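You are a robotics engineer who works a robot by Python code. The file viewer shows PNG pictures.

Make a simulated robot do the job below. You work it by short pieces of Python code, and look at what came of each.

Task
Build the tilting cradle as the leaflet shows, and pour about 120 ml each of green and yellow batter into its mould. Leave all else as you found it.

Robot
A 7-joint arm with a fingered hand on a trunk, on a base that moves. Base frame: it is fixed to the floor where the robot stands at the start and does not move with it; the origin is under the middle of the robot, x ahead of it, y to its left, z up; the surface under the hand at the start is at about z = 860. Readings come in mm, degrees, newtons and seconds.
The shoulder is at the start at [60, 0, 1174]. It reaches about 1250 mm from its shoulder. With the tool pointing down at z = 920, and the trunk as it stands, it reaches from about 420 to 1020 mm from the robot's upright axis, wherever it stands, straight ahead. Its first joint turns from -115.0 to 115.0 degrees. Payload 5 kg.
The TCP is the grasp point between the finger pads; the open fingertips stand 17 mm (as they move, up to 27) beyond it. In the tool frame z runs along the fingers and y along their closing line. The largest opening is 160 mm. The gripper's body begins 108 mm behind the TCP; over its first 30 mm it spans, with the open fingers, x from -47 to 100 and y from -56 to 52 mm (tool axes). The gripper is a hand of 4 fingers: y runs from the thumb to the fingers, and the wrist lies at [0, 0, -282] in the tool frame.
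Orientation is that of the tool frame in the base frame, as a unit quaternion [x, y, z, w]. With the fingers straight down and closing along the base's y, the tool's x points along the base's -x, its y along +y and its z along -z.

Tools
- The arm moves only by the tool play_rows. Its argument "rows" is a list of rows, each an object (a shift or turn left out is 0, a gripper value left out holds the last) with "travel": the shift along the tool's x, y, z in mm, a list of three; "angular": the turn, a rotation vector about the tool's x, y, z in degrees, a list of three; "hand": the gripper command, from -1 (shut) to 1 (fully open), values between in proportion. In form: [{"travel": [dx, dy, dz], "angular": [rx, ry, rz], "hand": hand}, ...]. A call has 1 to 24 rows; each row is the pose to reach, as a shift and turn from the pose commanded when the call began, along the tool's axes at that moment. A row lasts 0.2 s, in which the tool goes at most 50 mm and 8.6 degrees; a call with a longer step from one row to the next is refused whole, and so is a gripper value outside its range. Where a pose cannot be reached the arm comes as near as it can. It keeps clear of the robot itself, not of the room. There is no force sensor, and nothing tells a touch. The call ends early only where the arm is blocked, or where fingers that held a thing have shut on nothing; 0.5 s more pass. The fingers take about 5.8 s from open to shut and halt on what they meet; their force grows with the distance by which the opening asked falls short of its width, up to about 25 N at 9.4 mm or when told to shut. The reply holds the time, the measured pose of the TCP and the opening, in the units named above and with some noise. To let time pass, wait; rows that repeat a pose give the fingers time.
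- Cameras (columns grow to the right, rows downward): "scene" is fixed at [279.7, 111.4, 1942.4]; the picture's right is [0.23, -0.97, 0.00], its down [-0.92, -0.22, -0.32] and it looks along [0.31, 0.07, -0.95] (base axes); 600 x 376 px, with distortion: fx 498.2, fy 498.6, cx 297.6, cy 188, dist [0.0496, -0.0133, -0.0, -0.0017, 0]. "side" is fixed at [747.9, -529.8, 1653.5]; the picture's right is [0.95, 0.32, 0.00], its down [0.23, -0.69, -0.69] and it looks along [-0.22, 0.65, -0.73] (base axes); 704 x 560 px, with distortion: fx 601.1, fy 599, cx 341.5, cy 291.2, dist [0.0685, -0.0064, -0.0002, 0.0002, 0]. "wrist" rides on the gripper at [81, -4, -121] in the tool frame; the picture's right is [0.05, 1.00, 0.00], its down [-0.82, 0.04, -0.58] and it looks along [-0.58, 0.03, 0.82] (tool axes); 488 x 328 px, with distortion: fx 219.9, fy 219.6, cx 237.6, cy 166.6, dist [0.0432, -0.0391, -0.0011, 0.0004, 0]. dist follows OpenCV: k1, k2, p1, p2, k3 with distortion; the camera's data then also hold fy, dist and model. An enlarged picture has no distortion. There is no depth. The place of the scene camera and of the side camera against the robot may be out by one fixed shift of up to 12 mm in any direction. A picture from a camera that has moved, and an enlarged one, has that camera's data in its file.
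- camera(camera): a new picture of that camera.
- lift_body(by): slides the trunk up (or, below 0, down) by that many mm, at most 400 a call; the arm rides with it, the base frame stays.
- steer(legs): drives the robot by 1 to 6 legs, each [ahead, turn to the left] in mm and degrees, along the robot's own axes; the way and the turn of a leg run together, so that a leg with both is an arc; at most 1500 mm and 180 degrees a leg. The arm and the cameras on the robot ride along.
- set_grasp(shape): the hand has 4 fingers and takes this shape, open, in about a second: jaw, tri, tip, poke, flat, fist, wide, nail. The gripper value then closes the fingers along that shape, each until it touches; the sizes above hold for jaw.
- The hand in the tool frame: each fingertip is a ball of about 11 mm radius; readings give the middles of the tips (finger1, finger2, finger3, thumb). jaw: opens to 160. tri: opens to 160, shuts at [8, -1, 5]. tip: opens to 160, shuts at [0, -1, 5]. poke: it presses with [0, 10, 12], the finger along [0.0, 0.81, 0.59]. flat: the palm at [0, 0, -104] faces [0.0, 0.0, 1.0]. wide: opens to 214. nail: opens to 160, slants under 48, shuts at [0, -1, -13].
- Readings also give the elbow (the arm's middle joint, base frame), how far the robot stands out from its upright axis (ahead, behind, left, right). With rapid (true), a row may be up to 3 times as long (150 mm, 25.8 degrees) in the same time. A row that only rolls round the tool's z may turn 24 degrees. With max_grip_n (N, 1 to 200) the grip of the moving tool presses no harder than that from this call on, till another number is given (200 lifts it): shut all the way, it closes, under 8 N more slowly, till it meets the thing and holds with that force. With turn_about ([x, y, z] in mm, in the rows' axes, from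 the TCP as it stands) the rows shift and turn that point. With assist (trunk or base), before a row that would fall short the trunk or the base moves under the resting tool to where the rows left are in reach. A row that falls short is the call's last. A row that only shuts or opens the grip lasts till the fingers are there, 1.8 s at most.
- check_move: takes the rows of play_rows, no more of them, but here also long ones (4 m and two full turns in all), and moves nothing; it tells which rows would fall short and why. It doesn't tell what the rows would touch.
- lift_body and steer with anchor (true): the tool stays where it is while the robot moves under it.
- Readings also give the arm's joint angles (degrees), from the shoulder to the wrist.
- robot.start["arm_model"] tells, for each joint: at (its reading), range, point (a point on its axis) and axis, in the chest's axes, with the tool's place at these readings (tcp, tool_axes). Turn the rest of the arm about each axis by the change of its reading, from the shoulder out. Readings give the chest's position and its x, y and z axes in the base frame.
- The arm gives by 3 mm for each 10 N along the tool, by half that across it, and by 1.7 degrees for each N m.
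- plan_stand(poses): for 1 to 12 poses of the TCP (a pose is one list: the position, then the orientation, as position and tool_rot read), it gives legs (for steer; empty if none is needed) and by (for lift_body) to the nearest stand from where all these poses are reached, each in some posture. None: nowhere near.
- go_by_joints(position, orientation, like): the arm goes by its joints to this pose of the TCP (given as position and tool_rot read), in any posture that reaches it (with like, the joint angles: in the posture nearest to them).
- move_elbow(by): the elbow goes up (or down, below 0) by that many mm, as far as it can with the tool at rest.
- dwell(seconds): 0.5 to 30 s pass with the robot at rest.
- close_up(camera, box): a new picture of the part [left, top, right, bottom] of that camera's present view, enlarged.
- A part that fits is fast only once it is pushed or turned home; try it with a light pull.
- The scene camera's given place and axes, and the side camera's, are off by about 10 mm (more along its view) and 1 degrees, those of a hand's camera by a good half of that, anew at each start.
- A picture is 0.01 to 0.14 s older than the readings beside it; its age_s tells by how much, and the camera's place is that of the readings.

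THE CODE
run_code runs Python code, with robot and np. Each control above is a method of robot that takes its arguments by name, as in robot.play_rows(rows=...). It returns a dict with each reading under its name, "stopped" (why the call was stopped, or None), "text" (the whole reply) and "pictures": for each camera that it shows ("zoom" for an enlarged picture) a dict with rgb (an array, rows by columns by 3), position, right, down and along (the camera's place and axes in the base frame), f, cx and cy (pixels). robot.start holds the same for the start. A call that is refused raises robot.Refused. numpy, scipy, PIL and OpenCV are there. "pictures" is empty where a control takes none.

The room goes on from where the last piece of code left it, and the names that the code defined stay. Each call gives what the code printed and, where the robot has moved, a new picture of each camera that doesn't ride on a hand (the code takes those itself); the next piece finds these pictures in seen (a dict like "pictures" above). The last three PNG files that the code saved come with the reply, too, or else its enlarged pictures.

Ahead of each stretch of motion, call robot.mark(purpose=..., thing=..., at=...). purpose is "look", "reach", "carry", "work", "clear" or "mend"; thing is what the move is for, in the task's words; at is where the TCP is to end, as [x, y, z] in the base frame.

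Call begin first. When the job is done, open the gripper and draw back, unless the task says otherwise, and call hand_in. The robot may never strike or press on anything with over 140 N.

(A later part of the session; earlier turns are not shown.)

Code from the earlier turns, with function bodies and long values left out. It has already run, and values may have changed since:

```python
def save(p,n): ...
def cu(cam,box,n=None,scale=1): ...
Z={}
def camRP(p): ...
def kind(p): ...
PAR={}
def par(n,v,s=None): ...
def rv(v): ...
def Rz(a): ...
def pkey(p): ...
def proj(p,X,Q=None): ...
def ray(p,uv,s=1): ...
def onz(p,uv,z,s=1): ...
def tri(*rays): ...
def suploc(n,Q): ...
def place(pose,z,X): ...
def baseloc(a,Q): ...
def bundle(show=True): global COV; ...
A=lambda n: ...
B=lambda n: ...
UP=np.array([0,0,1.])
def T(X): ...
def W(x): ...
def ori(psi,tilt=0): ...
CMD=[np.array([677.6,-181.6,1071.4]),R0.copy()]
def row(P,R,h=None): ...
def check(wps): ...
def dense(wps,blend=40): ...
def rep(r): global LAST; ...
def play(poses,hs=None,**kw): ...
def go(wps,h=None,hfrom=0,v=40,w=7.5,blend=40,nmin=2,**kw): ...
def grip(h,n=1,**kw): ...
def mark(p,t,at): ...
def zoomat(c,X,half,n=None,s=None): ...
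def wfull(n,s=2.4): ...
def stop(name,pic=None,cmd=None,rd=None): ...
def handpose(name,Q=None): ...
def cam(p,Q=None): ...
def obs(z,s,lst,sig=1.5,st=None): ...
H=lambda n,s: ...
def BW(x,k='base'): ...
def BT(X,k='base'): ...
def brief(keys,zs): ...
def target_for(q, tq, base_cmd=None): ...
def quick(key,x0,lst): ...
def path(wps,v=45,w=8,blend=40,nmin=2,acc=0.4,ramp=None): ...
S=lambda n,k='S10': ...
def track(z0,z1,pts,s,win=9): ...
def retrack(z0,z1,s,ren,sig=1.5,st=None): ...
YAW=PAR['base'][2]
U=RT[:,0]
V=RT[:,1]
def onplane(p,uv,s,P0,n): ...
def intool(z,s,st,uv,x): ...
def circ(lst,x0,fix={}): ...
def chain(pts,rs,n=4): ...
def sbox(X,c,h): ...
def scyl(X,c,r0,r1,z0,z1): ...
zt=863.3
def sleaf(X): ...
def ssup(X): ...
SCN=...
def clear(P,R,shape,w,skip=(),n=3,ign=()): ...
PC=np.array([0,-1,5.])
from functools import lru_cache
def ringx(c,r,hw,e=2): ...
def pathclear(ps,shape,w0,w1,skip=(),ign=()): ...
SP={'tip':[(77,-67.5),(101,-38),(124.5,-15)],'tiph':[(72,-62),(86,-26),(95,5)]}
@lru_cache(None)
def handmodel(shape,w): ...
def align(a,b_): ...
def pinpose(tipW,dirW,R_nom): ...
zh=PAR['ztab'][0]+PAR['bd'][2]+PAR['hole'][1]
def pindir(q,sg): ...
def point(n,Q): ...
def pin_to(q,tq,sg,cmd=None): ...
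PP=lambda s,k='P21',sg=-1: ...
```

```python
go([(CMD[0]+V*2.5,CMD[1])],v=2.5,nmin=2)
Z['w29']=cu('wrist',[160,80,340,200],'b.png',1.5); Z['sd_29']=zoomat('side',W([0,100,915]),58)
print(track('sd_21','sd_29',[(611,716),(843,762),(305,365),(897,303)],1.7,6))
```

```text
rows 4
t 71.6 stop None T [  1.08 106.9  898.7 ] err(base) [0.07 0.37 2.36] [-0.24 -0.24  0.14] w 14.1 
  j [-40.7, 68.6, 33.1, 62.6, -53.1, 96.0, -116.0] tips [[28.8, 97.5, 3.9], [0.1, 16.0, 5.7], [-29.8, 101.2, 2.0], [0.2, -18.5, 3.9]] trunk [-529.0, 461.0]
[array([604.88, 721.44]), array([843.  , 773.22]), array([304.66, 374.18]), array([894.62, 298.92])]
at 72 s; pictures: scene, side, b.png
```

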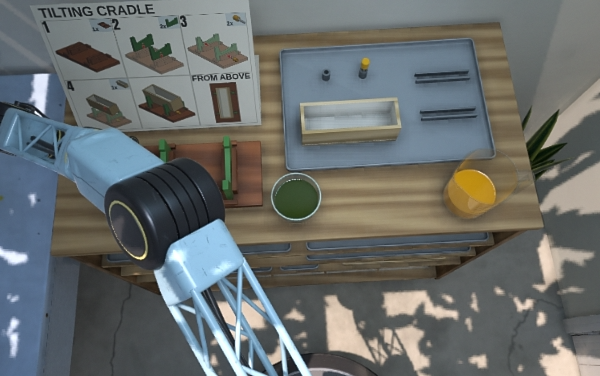

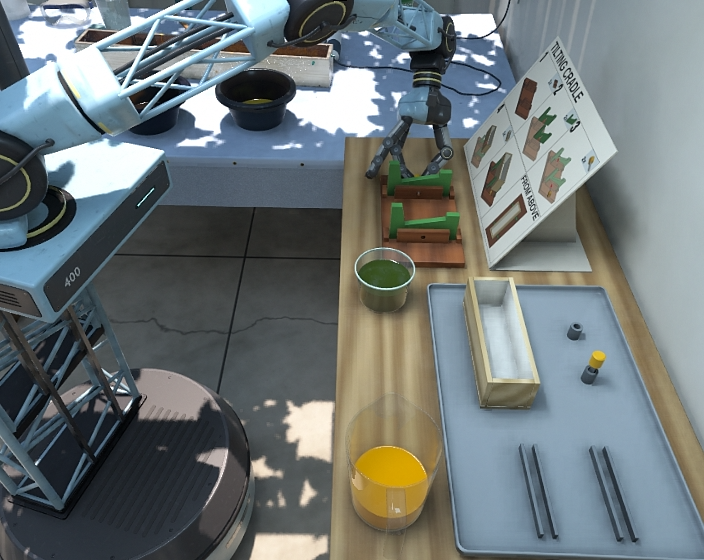

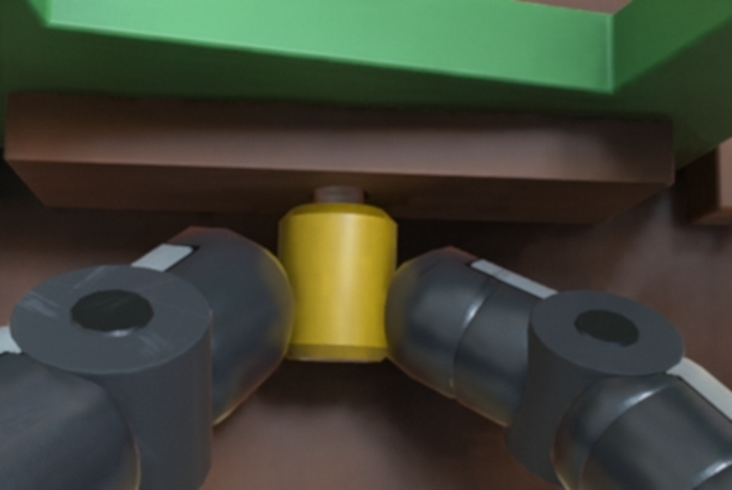

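```python
go([(CMD[0]-V*10.3,CMD[1])],v=2.5,nmin=2,max_grip_n=16)
Z['w30']=cu('wrist',[160,80,340,200],'b.png',1.5); Z['sd_30']=zoomat('side',W([0,100,915]),58)
print(track('sd_21','sd_30',[(611,716),(843,762),(305,365),(897,303)],1.7,6))
```

```text
rows 7
t 73.2 stop None T [  0.44 101.66 898.4 ] err(base) [-2.    5.03  2.06] [ 0.09 -0.11  0.36] w 14.1 
  j [-40.0, 67.8, 33.2, 64.2, -53.0, 95.0, -116.0] tips [[30.2, 93.6, 4.0], [0.1, 16.0, 5.7], [-29.8, 101.2, 2.0], [0.2, -18.5, 3.9]] trunk [-529.0, 461.0]
[array([605.56, 736.4 ]), array([843.  , 779.68]), array([303.64, 380.3 ]), array([893.26, 312.18])]
at 73 s; pictures: scene, side, b.png
```

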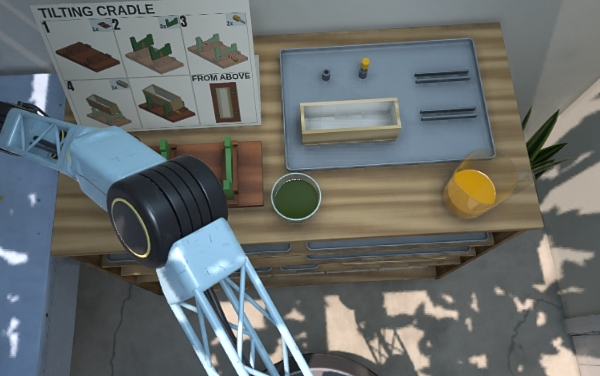

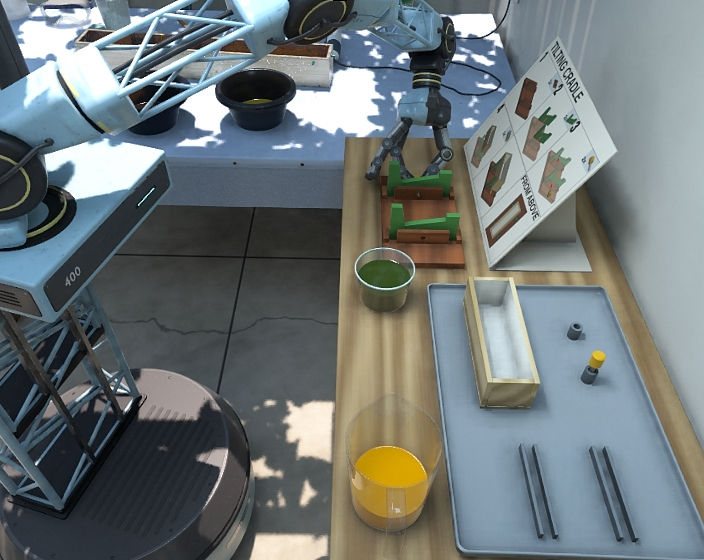

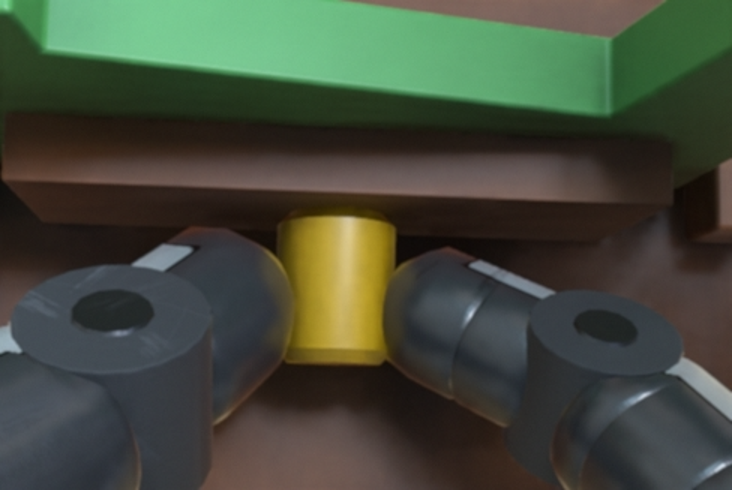

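```python
for uv,x in [((282,14),43),((188,197),43),((359,89),13),((417,281),13),((877,124),18),((742,274),14),((672,452),7),((711,420),7),((505,436),6),((465,412),6)]: print(intool('sd_18',1.7,'s18',uv,x))
```

```text
[ 43.    72.15 -58.88]
[ 43.    88.2  -20.69]
[ 13.    53.06 -50.04]
[ 13.    37.38 -11.55]
[ 18.   -55.23 -50.61]
[ 14.   -30.53 -18.25]
[  7.   -20.17  18.85]
[  7.   -27.77  11.55]
[ 6.   15.33 18.21]
[ 6.   24.24 13.89]
at 73 s; pictures: none, as the robot has not moved
```

```python
SP['tiph']=[(72,-59),(88,-21),(95,5)]
@lru_cache(None)
def handmodel(shape,w):
    f=(w-16)/144; li=lambda a,b_:np.array(a)*(1-f)+np.array(b_)*f; o=[];nm=[]
    for i,x in enumerate([30,0,-30]):
        sp=shape in SP and x
        if sp: J=[(x,41,-103)]+[(x,*p) for p in SP[shape]]
        else: J=[(x,41,-103),(x,*li((53,-50),(70,-58))),(x,*li((37.4,-11.5),(85,-21))),(x,w/2+9,6)]
        c=ringx(J[1],11.5,12.5)+ringx(J[2],11,12)+chain(J,[13,12,11.5,11])
        o+=c; nm+=['f%d'%(i+1)]*(len(c)-1)+['f%dtip'%(i+1)]
        if not sp and w<60: o+=[[x+s*5.5,w/2+8,17,1.2] for s in(-1,1)]; nm+=['nail']*2
    J=[(0,-35,-105),(0,*li((-55.2,-50.6),(-74,-60))),(0,*li((-30.5,-18.3),(-82,-21))),(0,-w/2-10.6,4)]
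    c=ringx(J[1],14.5,15.5,3)+ringx(J[1],10,18.5)+ringx(J[2],13,13.5)+chain(J,[17,14.5,13,12]); o+=c; nm+=['th']*(len(c)-1)+['thtip']
    if w<60: o+=[[s*6.5,-w/2-12.5,17.7,1.2] for s in(-1,1)]; nm+=['nail']*2
    for x in(-22,22):
        for y in(-27,25):
            for z in(-132,-145): o.append([x,y,z,30]); nm.append('body')
    o+=[[-55,0,-150,14],[-55,0,-132,14],[85,-7,-127,16],[93,-7,-143,17],[62,-4,-135,12],[0,0,-185,36],[0,0,-220,42],[0,0,-282,68]]; nm+=['box','box','cam','cam','cam','wrist','wrist','motor']
    return np.array(o),nm
BS=np.array([0,-5.5,0]); SCN['board']=lambda X:sbox(X-BS,[0,0,zt+8.2],[77.5,140,8.2]); SCN['sup']=lambda X:ssup(X-BS); SCN['pL']=lambda X:scyl(X,[240.2,-308.2],10,10,866,891)
def rpose(th,depth,pitch,yaw,roll,tipT_,dT_):
    d=Rz(YAW)@pindir([0,0,0,yaw,-pitch],1); R=rv(V*(-roll))@ori(YAW-90,-th); R=align(R@dT_,d)@R
    return W([0,-86.3-5.5,zh])+d*depth-R@tipT_,R
ign=[(k,a) for k in('board','sup') for a in('f2tip','thtip','nail','th','f2')]
for th in [28,32,36]:
    t_=np.radians(90-th); d_=np.array([np.sin(t_),0,np.cos(t_)]); n_=np.array([-np.cos(t_),0,np.sin(t_)]); tp=PC+d_*56.5+n_*1.5
    for depth,mx in [(-2,7),(8,7),(15,3.5),(25,2),(40,1)]:
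        c=[]
        for pitch in [0,mx]:
            l=[]
            for roll in range(-8,5,2):
                P,R=rpose(th,depth,pitch,0,roll,tp,d_); a=clear(P,R,'tiph',16,ign=ign,n=2); nl=clear(P,R,'tiph',16,skip=[k for k in SCN if k not in('board','sup')],n=1)[0]
                l.append((min(a[0][0],nl[0]+5),pitch,roll,a,nl[0]))
            c.append(max(l)[1:])
        print(th,depth,c)
for tau in [54,58,62]:
    print(tau,[(a,clear(W([240.7,-398.3,922.3])-R@PC-Rz(YAW+a)[:,0]*1.5,R,'tip',34,skip=['pR'],n=1)[0]) for a in range(-71,-60,2) for R in [ori(YAW+a,tau)]])
```

```text
28 -2 [(0, -6, [(-4.1, 'cup', 'th'), (-2.5, 'table', 'f3tip')], 3.0), (7, -6, [(5.4, 'cup', 'th'), (8.0, 'table', 'f3tip')], 8.7)]
28 8 [(0, -6, [(-2.5, 'table', 'f3tip'), (-1.1, 'cup', 'th')], 0.1), (7, -4, [(6.8, 'cup', 'th'), (10.1, 'table', 'f3tip')], 6.5)]
28 15 [(0, -4, [(-1.0, 'cup', 'th'), (0.8, 'table', 'f3tip')], 0.6), (3.5, -4, [(4.2, 'cup', 'th'), (5.0, 'table', 'f3tip')], 3.1)]
28 25 [(0, -2, [(4.1, 'table', 'f3tip'), (5.0, 'cup', 'th')], 1.2), (2, -2, [(6.2, 'table', 'f3tip'), (7.3, 'cup', 'th')], 2.3)]
28 40 [(0, 0, [(7.4, 'board', 'f3'), (7.5, 'table', 'f3tip')], 0.7), (1, 0, [(7.7, 'board', 'f3'), (8.2, 'table', 'f3tip')], 1.0)]
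32 -2 [(0, -6, [(-6.7, 'cup', 'th'), (-4.3, 'table', 'f3tip')], 2.2), (7, -6, [(3.0, 'cup', 'th'), (6.1, 'table', 'f3tip')], 8.2)]
32 8 [(0, -6, [(-4.3, 'table', 'f3tip'), (-3.5, 'cup', 'th')], 0.2), (7, -6, [(4.9, 'table', 'f3tip'), (5.8, 'cup', 'th')], 6.0)]
32 15 [(0, -4, [(-3.0, 'cup', 'th'), (-1.0, 'table', 'f3tip')], 0.7), (3.5, -4, [(0.9, 'cup', 'th'), (3.1, 'table', 'f3tip')], 3.2)]
32 25 [(0, -2, [(1.1, 'cup', 'th'), (2.3, 'table', 'f3tip')], 1.3), (2, -2, [(3.9, 'cup', 'th'), (4.3, 'table', 'f3tip')], 2.3)]
32 40 [(0, 0, [(5.7, 'table', 'f3tip'), (6.6, 'board', 'f3')], 0.8), (1, 0, [(6.4, 'table', 'f3tip'), (6.9, 'board', 'f3')], 1.0)]
36 -2 [(0, -6, [(-9.3, 'cup', 'th'), (-6.0, 'table', 'f3tip')], 1.5), (7, -8, [(1.0, 'table', 'f3tip'), (2.2, 'cup', 'th')], 7.4)]
36 8 [(0, -6, [(-6.3, 'cup', 'th'), (-6.0, 'table', 'f3tip')], 0.3), (7, -6, [(2.8, 'cup', 'th'), (3.0, 'table', 'f3tip')], 6.0)]
36 15 [(0, -4, [(-4.6, 'cup', 'th'), (-2.7, 'table', 'f3tip')], 0.9), (3.5, -4, [(-1.9, 'cup', 'th'), (1.3, 'table', 'f3tip')], 3.3)]
36 25 [(0, -2, [(-1.9, 'cup', 'th'), (0.6, 'table', 'f3tip')], 1.4), (2, -2, [(-0.1, 'cup', 'th'), (2.6, 'table', 'f3tip')], 2.5)]
36 40 [(0, 2, [(7.3, 'table', 'f3tip'), (7.4, 'board', 'f3')], 0.2), (1, 2, [(7.7, 'board', 'f3'), (8.0, 'table', 'f3tip')], 0.5)]
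54 [(-71, (1.7, 'wall', 'f3tip')), (-69, (3.2, 'wall', 'f3tip')), (-67, (4.8, 'wall', 'f3tip')), (-65, (5.4, 'mould', 'cam')), (-63, (-0.0, 'mould', 'cam')), (-61, (-5.3, 'mould', 'cam'))]
58 [(-71, (2.5, 'wall', 'f3tip')), (-69, (4.1, 'wall', 'f3tip')), (-67, (5.8, 'wall', 'f3tip')), (-65, (5.3, 'mould', 'cam')), (-63, (-0.2, 'mould', 'cam')), (-61, (-5.5, 'mould', 'cam'))]
62 [(-71, (-2.8, 'leaf', 'motor')), (-69, (4.8, 'leaf', 'motor')), (-67, (6.8, 'wall', 'f3tip')), (-65, (5.5, 'mould', 'cam')), (-63, (0.0, 'mould', 'cam')), (-61, (-5.3, 'mould', 'cam'))]
at 73 s; pictures: none, as the robot has not moved
```

```python
RpR=ori(YAW-66.3,61.5); gR=np.r_[PAR['f_pR'][:2],922.4]-RpR@PC-Rz(YAW-66.3)[:,0]*1.0
p0,R0_=CMD[0].copy(),CMD[1].copy()
mark('clear','pin',p0+UP*110+V*25)
play([(p0+V*3+UP*1,R0_),(p0+V*4+UP*1.5,R0_),(p0+V*4+UP*1.5,R0_)],[36]*3)
wp=[(p0+UP*125+V*30,R0_,35),(W([20,-130,1065]),ori(YAW+15,10)),(gR+UP*115-U*35-V*5,ori(YAW-55,52)),(gR+UP*26,RpR,32)]
ps=path(wp,v=49,w=8.4,blend=60); pathclear(ps,'tiph',36,36); pathclear(ps,'tip',36,36)
Z['w31']=cu('wrist',[160,80,340,200],'b.png',1.5)
r=check(wp)
```

```text
t 74.3 stop None T [  1.49 100.62 898.7 ] err(base) [0.45 0.5  0.86] [-0.23 -0.11 -0.  ] w 30.2 
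  j [-40.2, 68.1, 33.0, 63.6, -52.9, 95.4, -116.0] tips [[30.0, 105.3, -0.5], [0.0, 24.7, 6.2], [-30.2, 109.6, -3.1], [0.7, -24.8, 3.4]] trunk [-529.0, 461.0]
27 rows; min (2.3, 'sup', 'nail') [2, 18, 32, 47, 53, 56, 50, 47, 50, 57, 71, 87, 85, 81, 84, 89, 85, 60, 53, 62, 81, 93, 78, 56, 29, 6, 9]
27 rows; min (2.3, 'sup', 'nail') [2, 18, 32, 47, 53, 56, 61, 70, 70, 73, 81, 87, 93, 105, 101, 105, 96, 67, 40, 40, 51, 86, 65, 40, 23, 6, 7]
every row is in reach
fingertips at the last pose, as now bent (base frame): [[1012.0, 211.0, 925.0], [964.0, 143.0, 948.0], [1033.0, 194.0, 979.0], [924.0, 113.0, 949.0]]
at 74 s; pictures: scene, side, b.png
```

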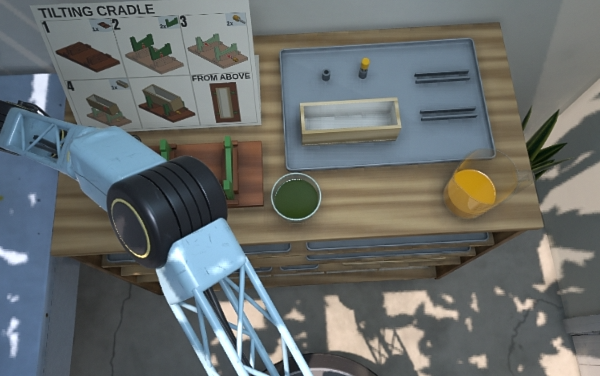

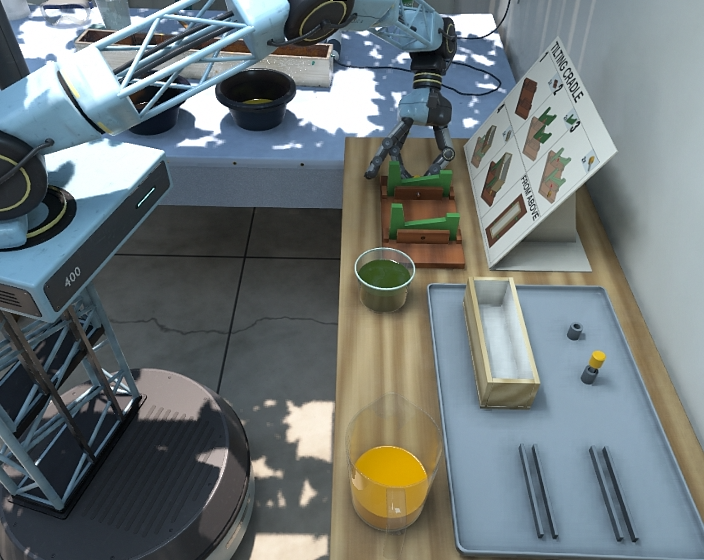

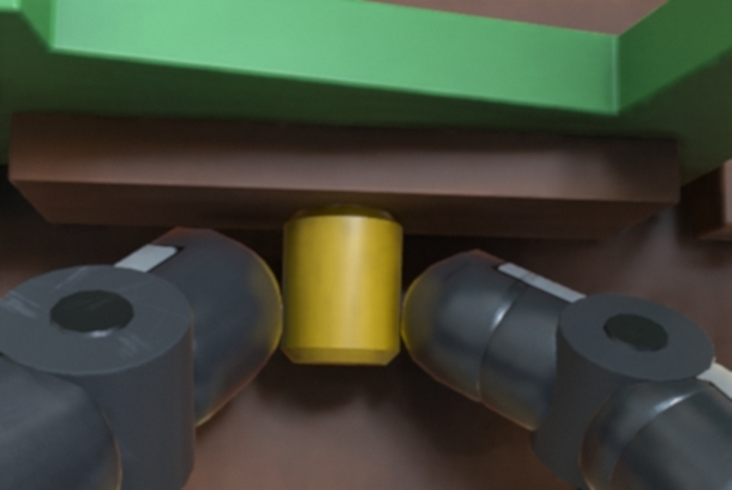

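```python
mark('reach','second pin',gR)
wp=[(p0+UP*115+V*30,Rz(-5)@rv(U*5)@R0_,38),(W([20,-130,1060]),ori(YAW+15,10)),(gR+UP*110-U*45-V*5,ori(YAW-55,52)),(gR+UP*50-U*20,RpR)]
ps=path(wp,v=49.5,w=8.5,blend=60,acc=.5); pathclear(ps,'tip',36,36)
r=play(ps,[36]*len(ps)); print(r['elbow'])
stop('s32')
Z['w32']=wfull('a.png'); Z['w32']['stop']='s32'; Z['sd_32']=cu('side',[420,150,704,420],'b.png',1.7); Z['sc_32']=cu('scene',[200,0,420,140],'c.png',2)
```

```text
25 rows; min (2.9, 'sup', 'nail') [2, 20, 37, 45, 47, 52, 61, 68, 70, 79, 83, 90, 100, 96, 97, 89, 60, 39, 42, 61, 86, 67, 45, 20, 9]
t 79.7 stop None T [ 216.76 -393.37  982.  ] err(base) [ 0.89  0.56 -1.17] [-0.09 -0.1  -0.31] w 37.5 
  j [-36.6, 54.8, -19.7, 85.8, -67.6, 45.8, 37.5] tips [[30.6, 123.9, -15.1], [0.2, 28.7, 6.3], [-29.8, 124.1, -15.7], [-0.6, -31.4, 4.3]] trunk [-529.0, 461.0]
t 80.4 stop None T [ 219.99 -392.36  976.2 ] err(base) [0.55 0.79 1.41] [-0.19  0.05  0.19] w 37.5 
  j [-36.9, 56.5, -19.9, 84.0, -67.0, 47.6, 38.1] tips [[30.6, 123.9, -15.1], [0.2, 28.7, 6.3], [-29.8, 124.1, -15.7], [-0.6, -31.4, 4.3]] trunk [-529.0, 461.0]
[420.9, 252.3, 1413.4]
stop s32 read-cmd [0.55 0.79 1.41] pic-cmd [-1.6   1.43  1.06] [-0.24  0.07  0.09]
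at 80 s; pictures: scene, side, a.png, b.png, c.png
```

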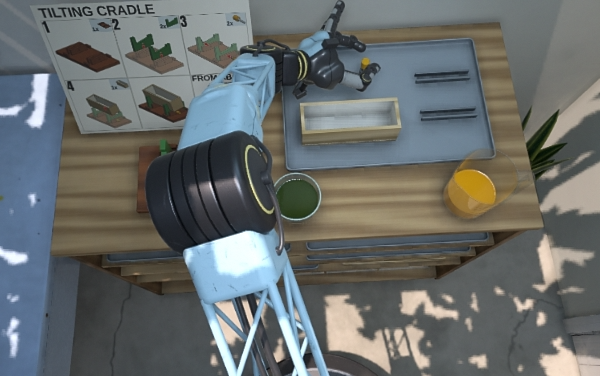

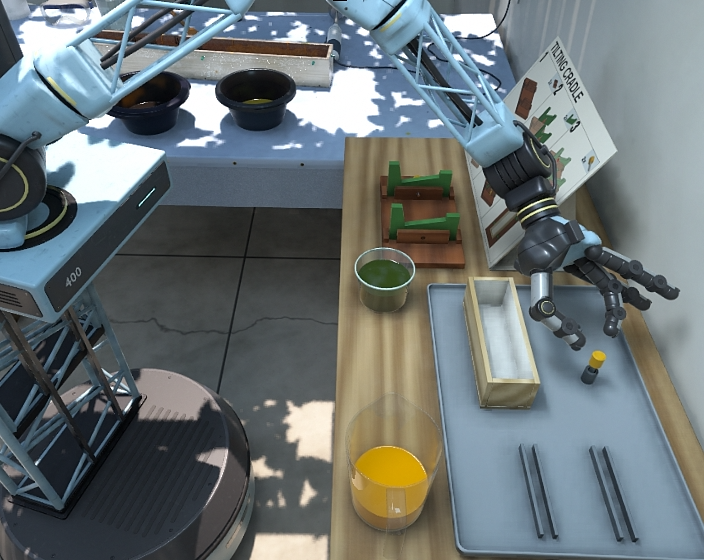

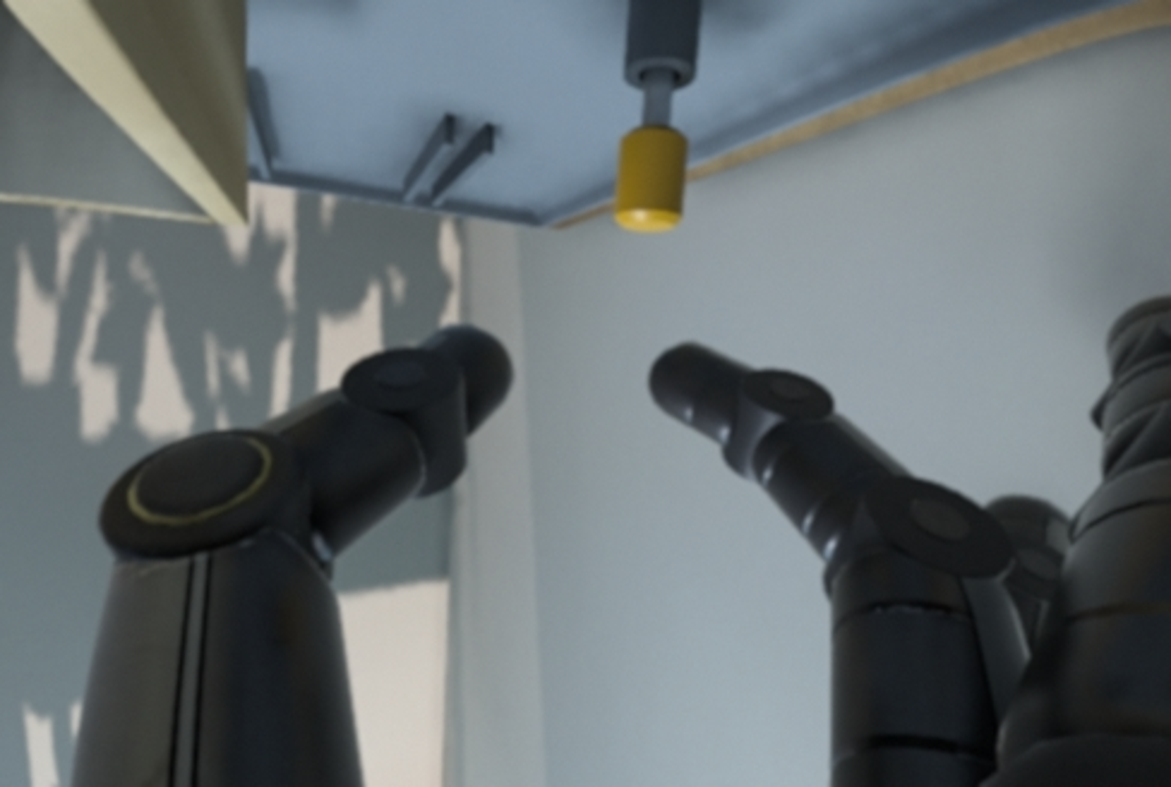

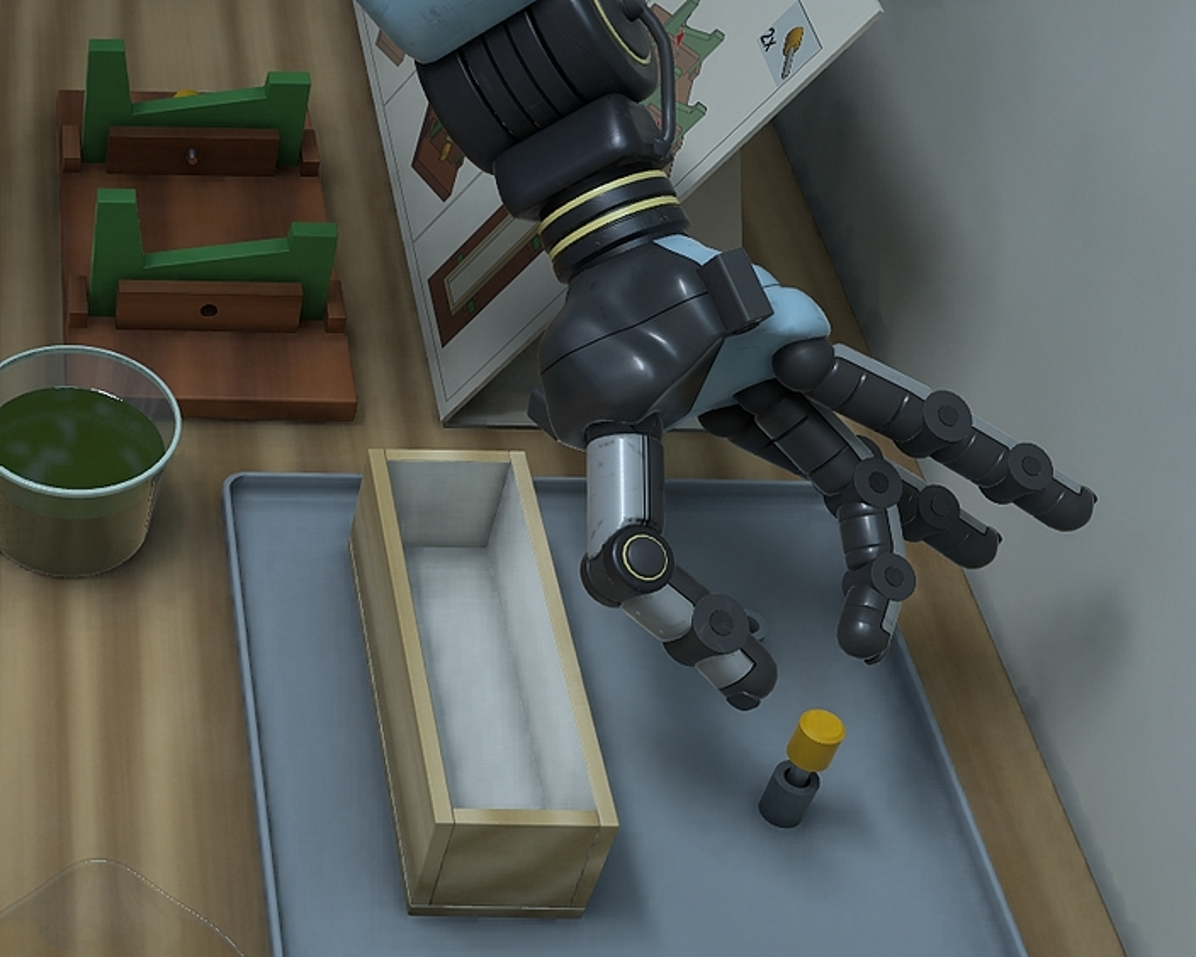

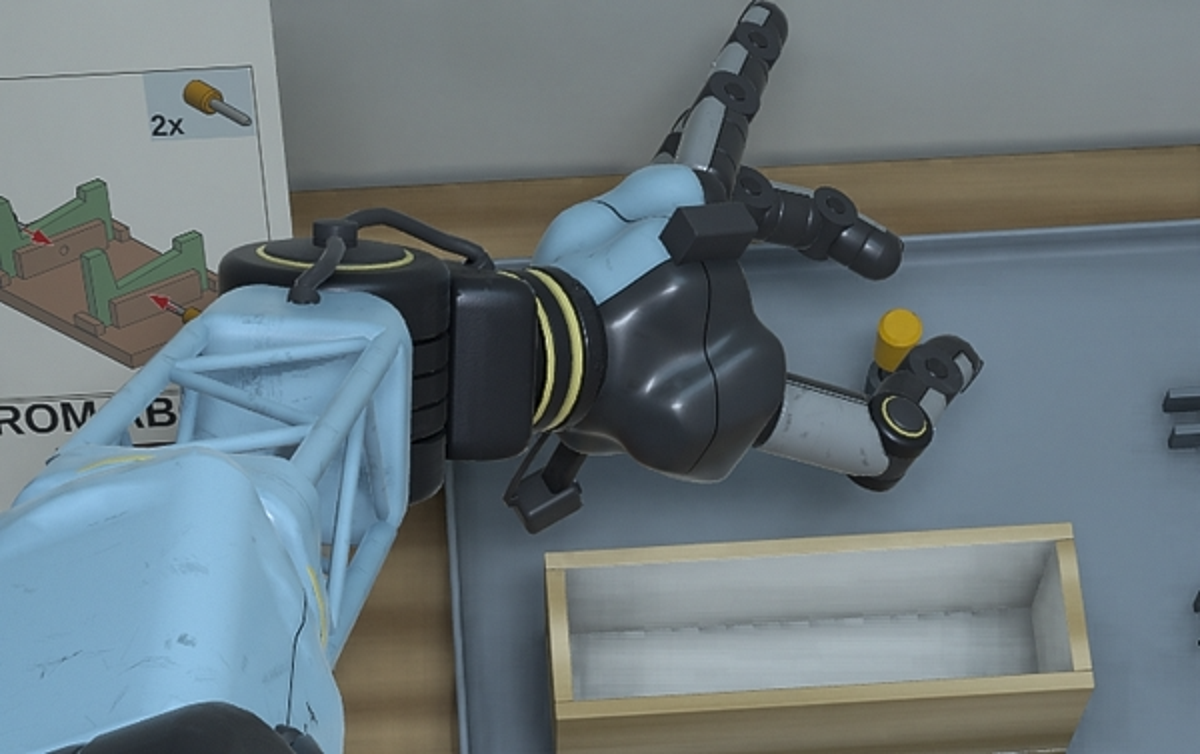

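```python
print([T(onz(Z['sd_32'],u,863.3,1.7)) for u in [(965,575),(1125,955),(800,180)]])
wp=[(gR+UP*30,RpR,12),(gR-UP*.5,RpR,9)]
ps=path(wp,blend=8); pathclear(ps,'tip',37,30,['pR'])
play(ps,[30]*len(ps)); stop('s33')
Z['w33']=cu('wrist',[150,70,340,200],'a.png',2.4); Z['w33']['stop']='s33'; Z['sd_33']=zoomat('side',gR,58,'b.png'); Z['sc_33']=zoomat('scene',gR+V*40,50,'c.png')
```

```text
[array([ 371.94, -248.34,  863.3 ]), array([ 371.42, -469.02,  863.3 ]), array([373.51,  74.8 , 863.3 ])]
8 rows; min (5.5, 'mould', 'cam') [7, 5, 6, 7, 7, 7, 7, 7]
t 82.3 stop None T [ 239.14 -391.54  925.  ] err(base) [-0.5   1.32  0.71] [-0.28  0.09  0.13] w 29.3 
  j [-36.0, 62.5, -19.8, 79.0, -66.4, 47.2, 38.9] tips [[29.8, 124.0, -14.0], [-0.1, 25.2, 6.2], [-29.4, 125.0, -14.9], [-0.2, -27.6, 4.0]] trunk [-529.0, 461.0]
stop s33 read-cmd [-0.5   1.32  0.71] pic-cmd [-2.29  0.53 -0.08] [-0.37  0.17  0.06]
at 82 s; pictures: scene, side, a.png, b.png, c.png
```

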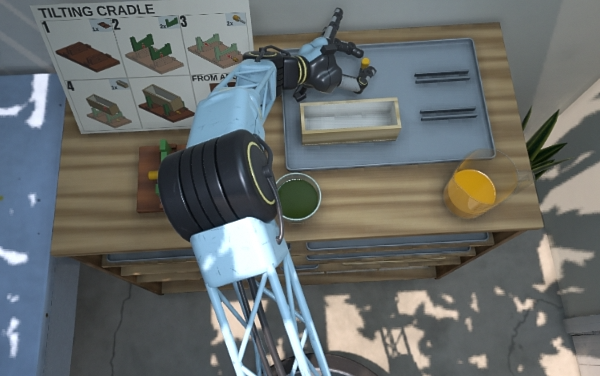

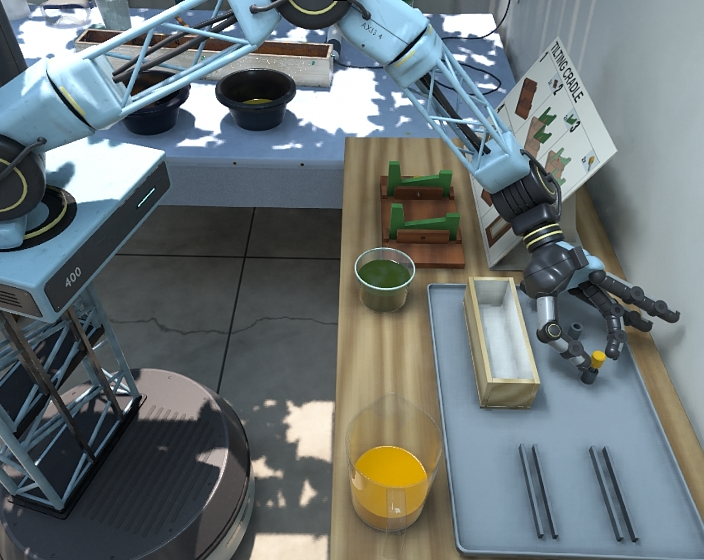

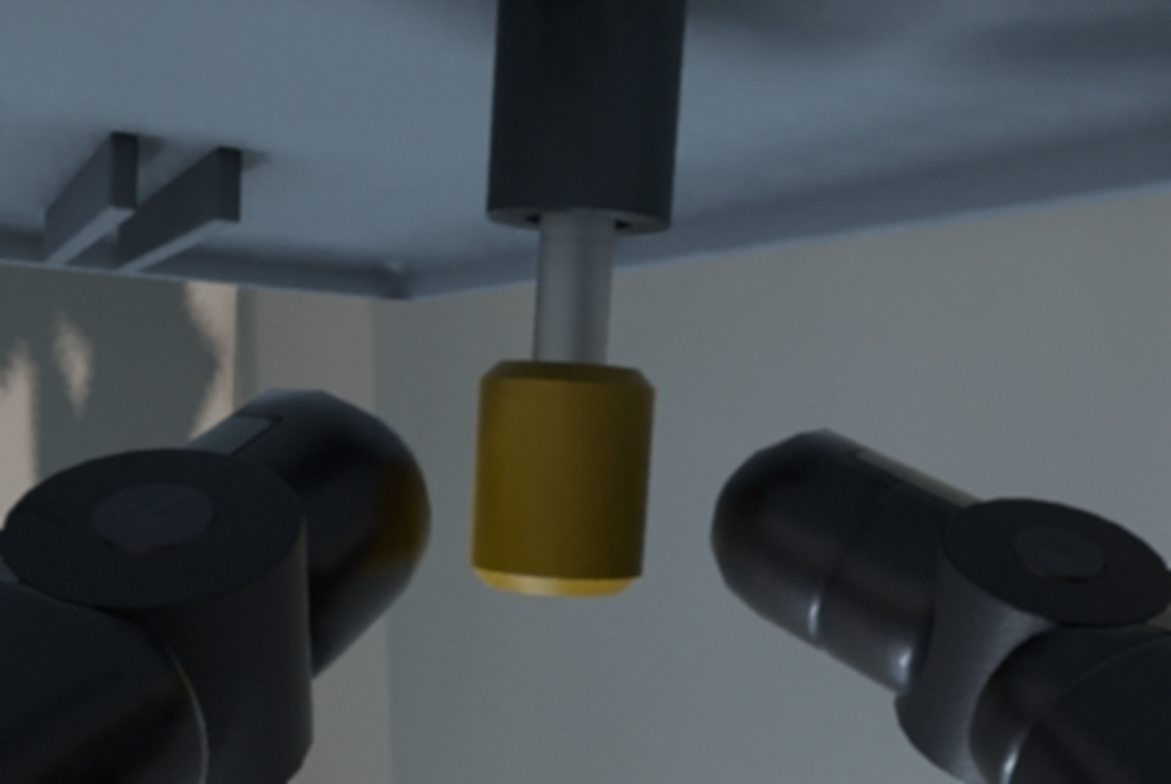

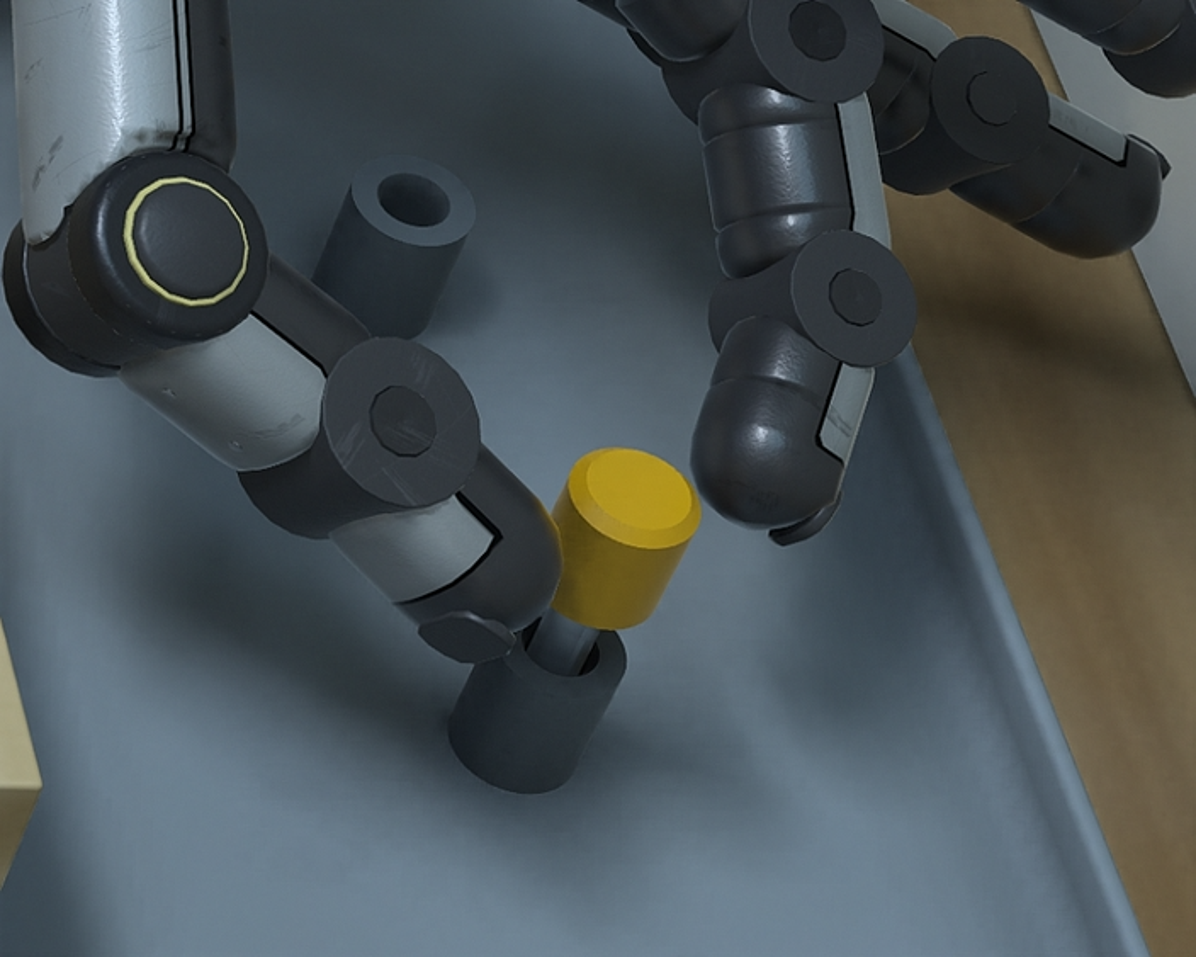

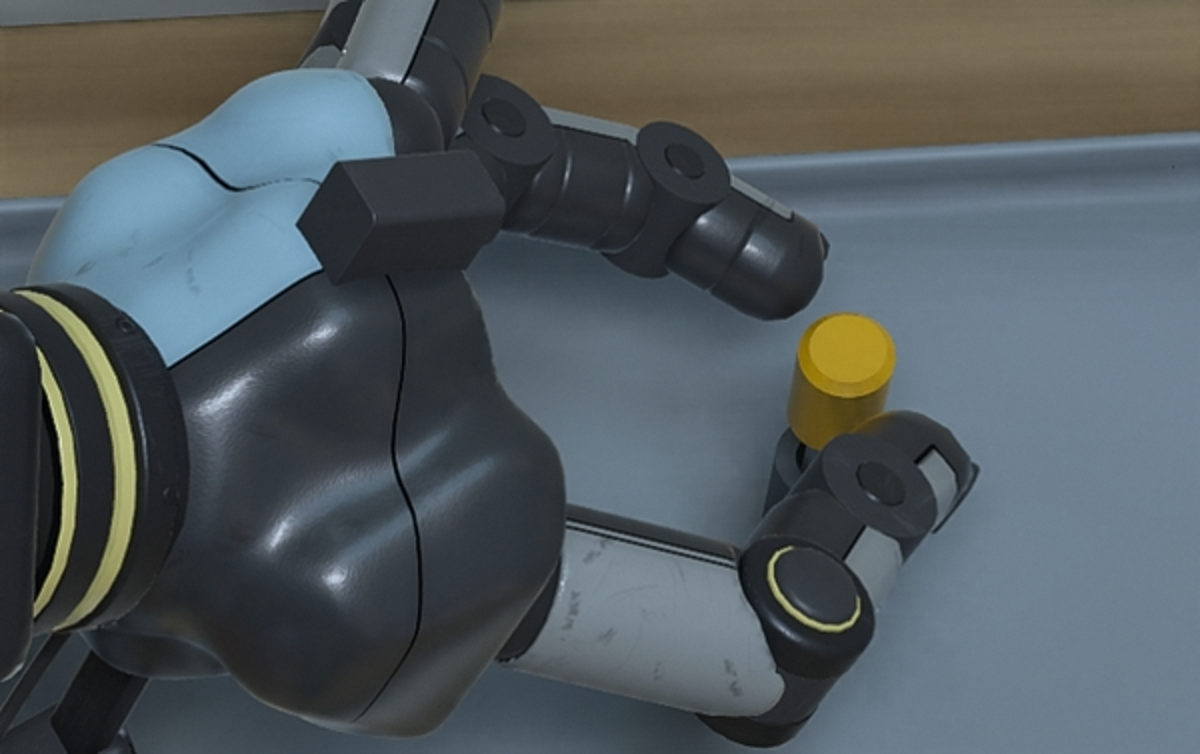

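```python
f2,e=tri(ray(Z['sd_33'],(766,456),1.7),ray(Z['w33'],(810,533),2.4),ray(Z['sc_33'],(773,268),2)); print(e)
th,e=tri(ray(Z['sd_33'],(482,560),1.7),ray(Z['w33'],(315,507),2.4),ray(Z['sc_33'],(908,470),2)); print(e)
pt,e=tri(ray(Z['sd_33'],(638,488),1.7),ray(Z['w33'],(556,588),2.4),ray(Z['sc_33'],(847,348),2)); print(e,T(pt))
off=((f2+th)/2-pt)@Rz(YAW-66.3); print('mid-pin',off)
if abs(off[0])<2.6:
    grip(0,2,max_grip_n=14)
    mark('carry','second pin',W([0,-150,900]))
    go([(CMD[0]+UP*48,RpR)],v=12)
    Z['w34']=cu('wrist',[150,60,340,190],'a.png',2.4); Z['sd_34']=zoomat('side',gR+UP*30,58,'b.png'); Z['sc_34']=zoomat('scene',gR+UP*40,50,'c.png'); stop('s34'); Z['w34']['stop']='s34'
```

```text
[0.98, 0.58, 0.52]
[1.07, 1.52, 0.67]
[0.25, 0.54, 0.29] [ 240.42 -398.41  929.89]
mid-pin [-0.8   0.53 -7.07]
t 84.0 stop None T [ 239.11 -391.64  925.1 ] err(base) [-0.5   1.22  0.81] [-0.15  0.14  0.16] w 14.3 
  j [-36.0, 62.4, -19.7, 79.0, -66.3, 47.2, 38.9] tips [[30.4, 108.2, -1.9], [0.1, 17.4, 5.6], [-30.4, 107.2, -1.7], [0.2, -19.9, 3.5]] trunk [-529.0, 461.0]
rows 7
t 85.9 stop None T [ 238.87 -392.09  973.2 ] err(base) [-0.6   0.72  0.91] [-0.15  0.14  0.16] w 14.2 
  j [-35.4, 58.2, -18.7, 80.1, -66.2, 48.6, 35.8] tips [[29.1, 97.6, 4.7], [0.1, 17.4, 5.6], [-30.1, 95.6, 3.6], [0.2, -19.9, 3.5]] trunk [-529.0, 461.0]
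stop s34 read-cmd [-0.6   0.72  0.91] pic-cmd [-1.21  0.78  0.19] [-0.36  0.19  0.14]
at 86 s; pictures: scene, side, a.png, b.png, c.png
```

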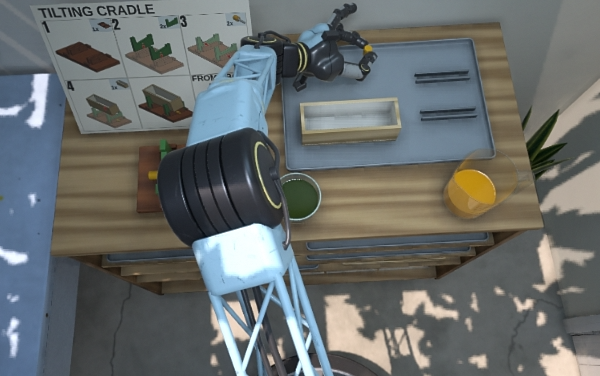

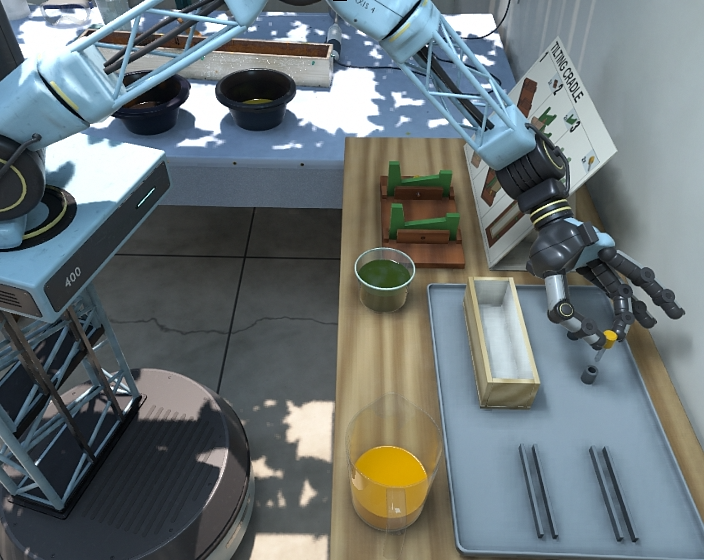

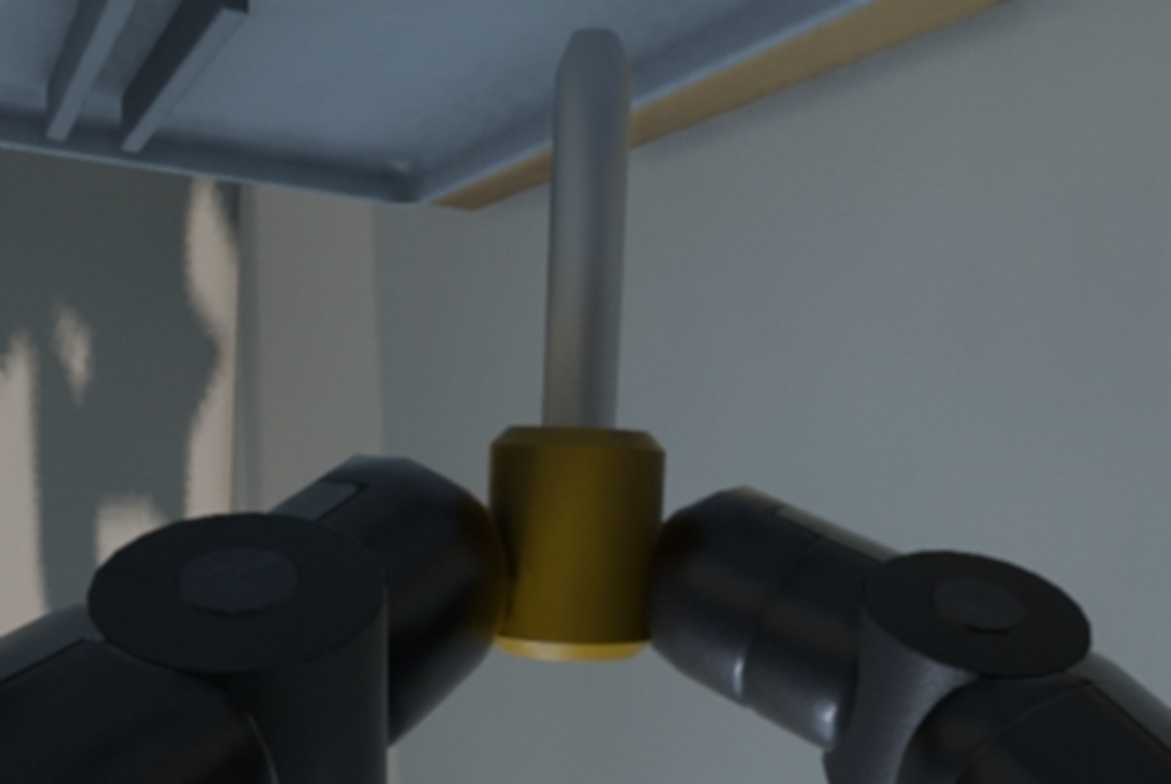

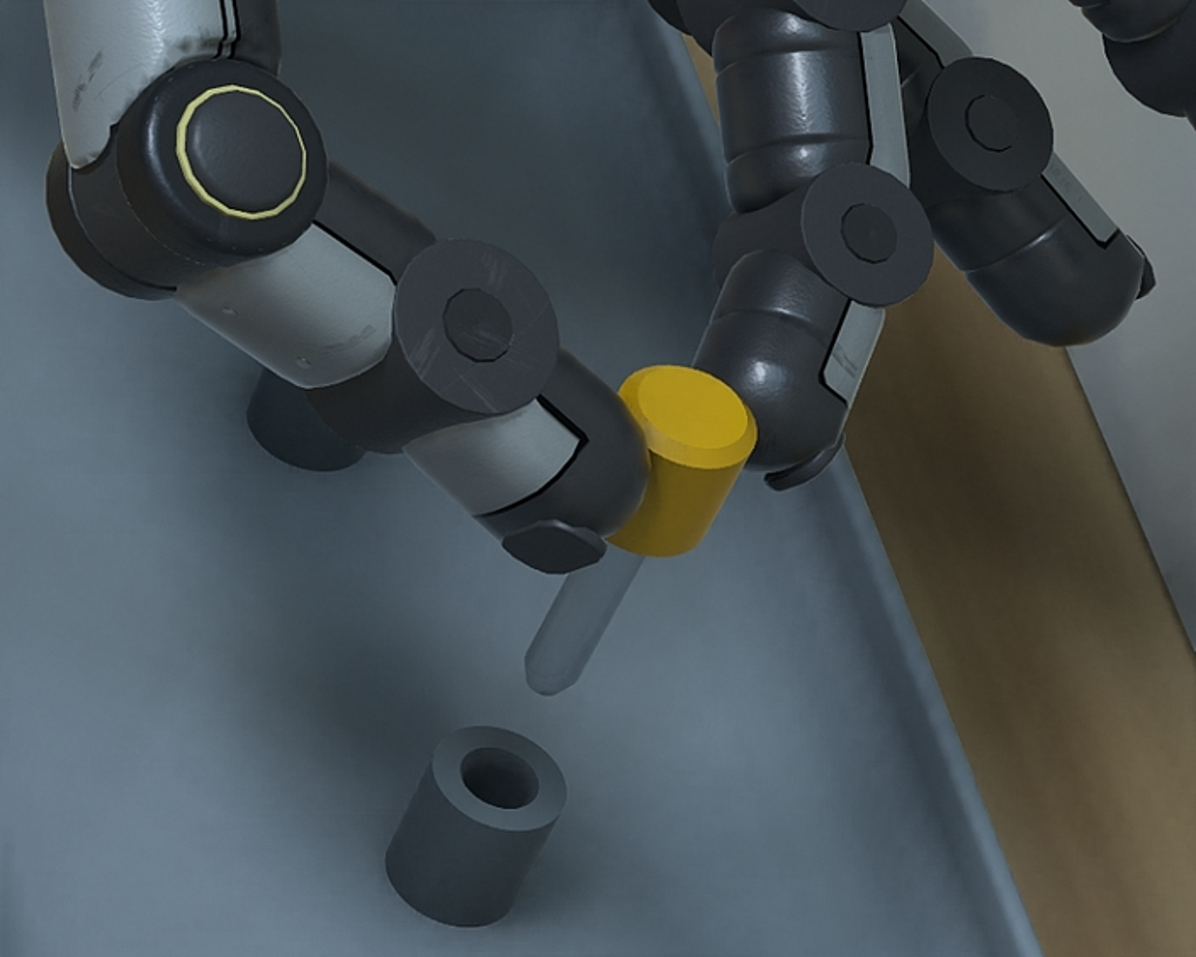

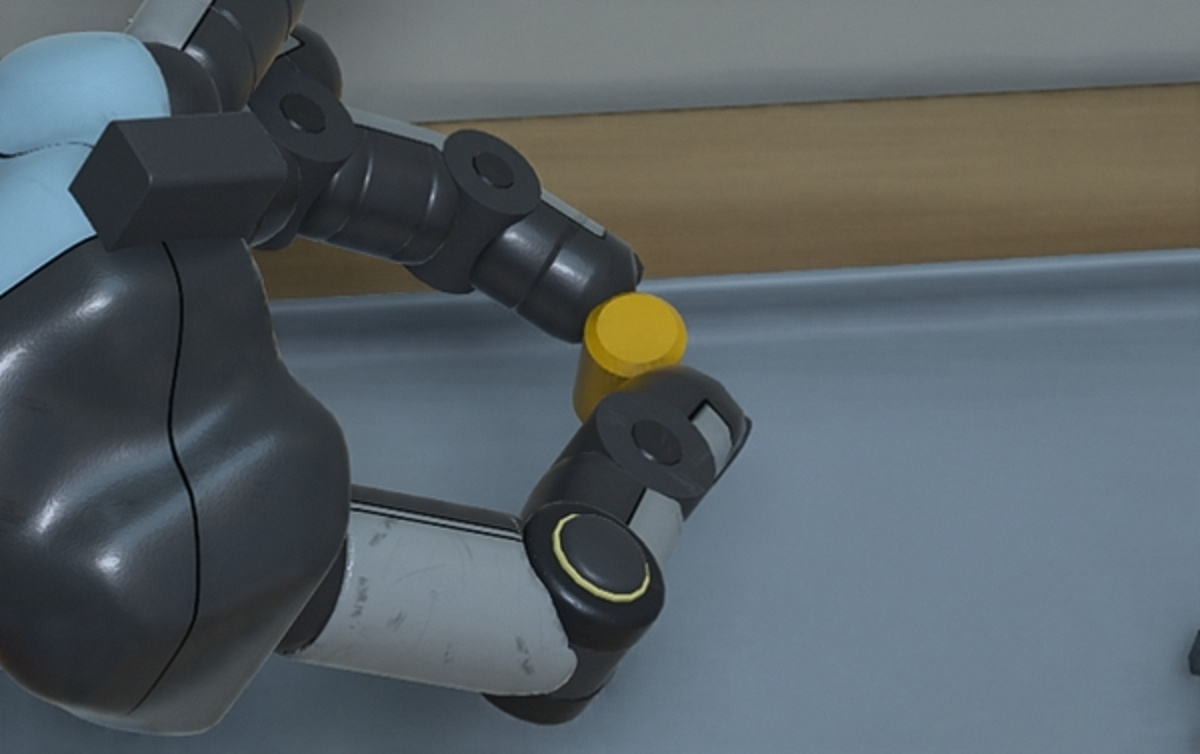

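```python
P_,R_=handpose('s34')
top,e=tri(ray(Z['sd_34'],(692,406),1.7),ray(Z['w34'],(571,651),2.4),ray(Z['sc_34'],(638,329),2)); print(e)
tip,e=tri(ray(Z['sd_34'],(548,681),1.7),ray(Z['w34'],(596,33),2.4)); print(e)
topT,tipT=R_.T@(top-P_),R_.T@(tip-P_); dT=(tipT-topT); print(topT,tipT,np.linalg.norm(dT),np.degrees(np.arctan2(dT[0],dT[2])),np.degrees(dT[1]/63),T(top),T(tip))
Z['sd_b34']=zoomat('side',W([0,-20,910]),70,'a.png'); Z['sc_b34']=zoomat('scene',W([0,110,910]),50,'b.png',1)
```

```text
[0.26, 0.13, 0.17]
[0.69, 0.69]
[-7.87  0.42  3.19] [49.   -0.37 33.22] 64.31125968676923 62.159970790615496 -0.7228176626262084 [ 241.85 -398.11  978.05] [ 240.65 -397.91  913.75]
at 86 s; pictures: a.png, b.png
```

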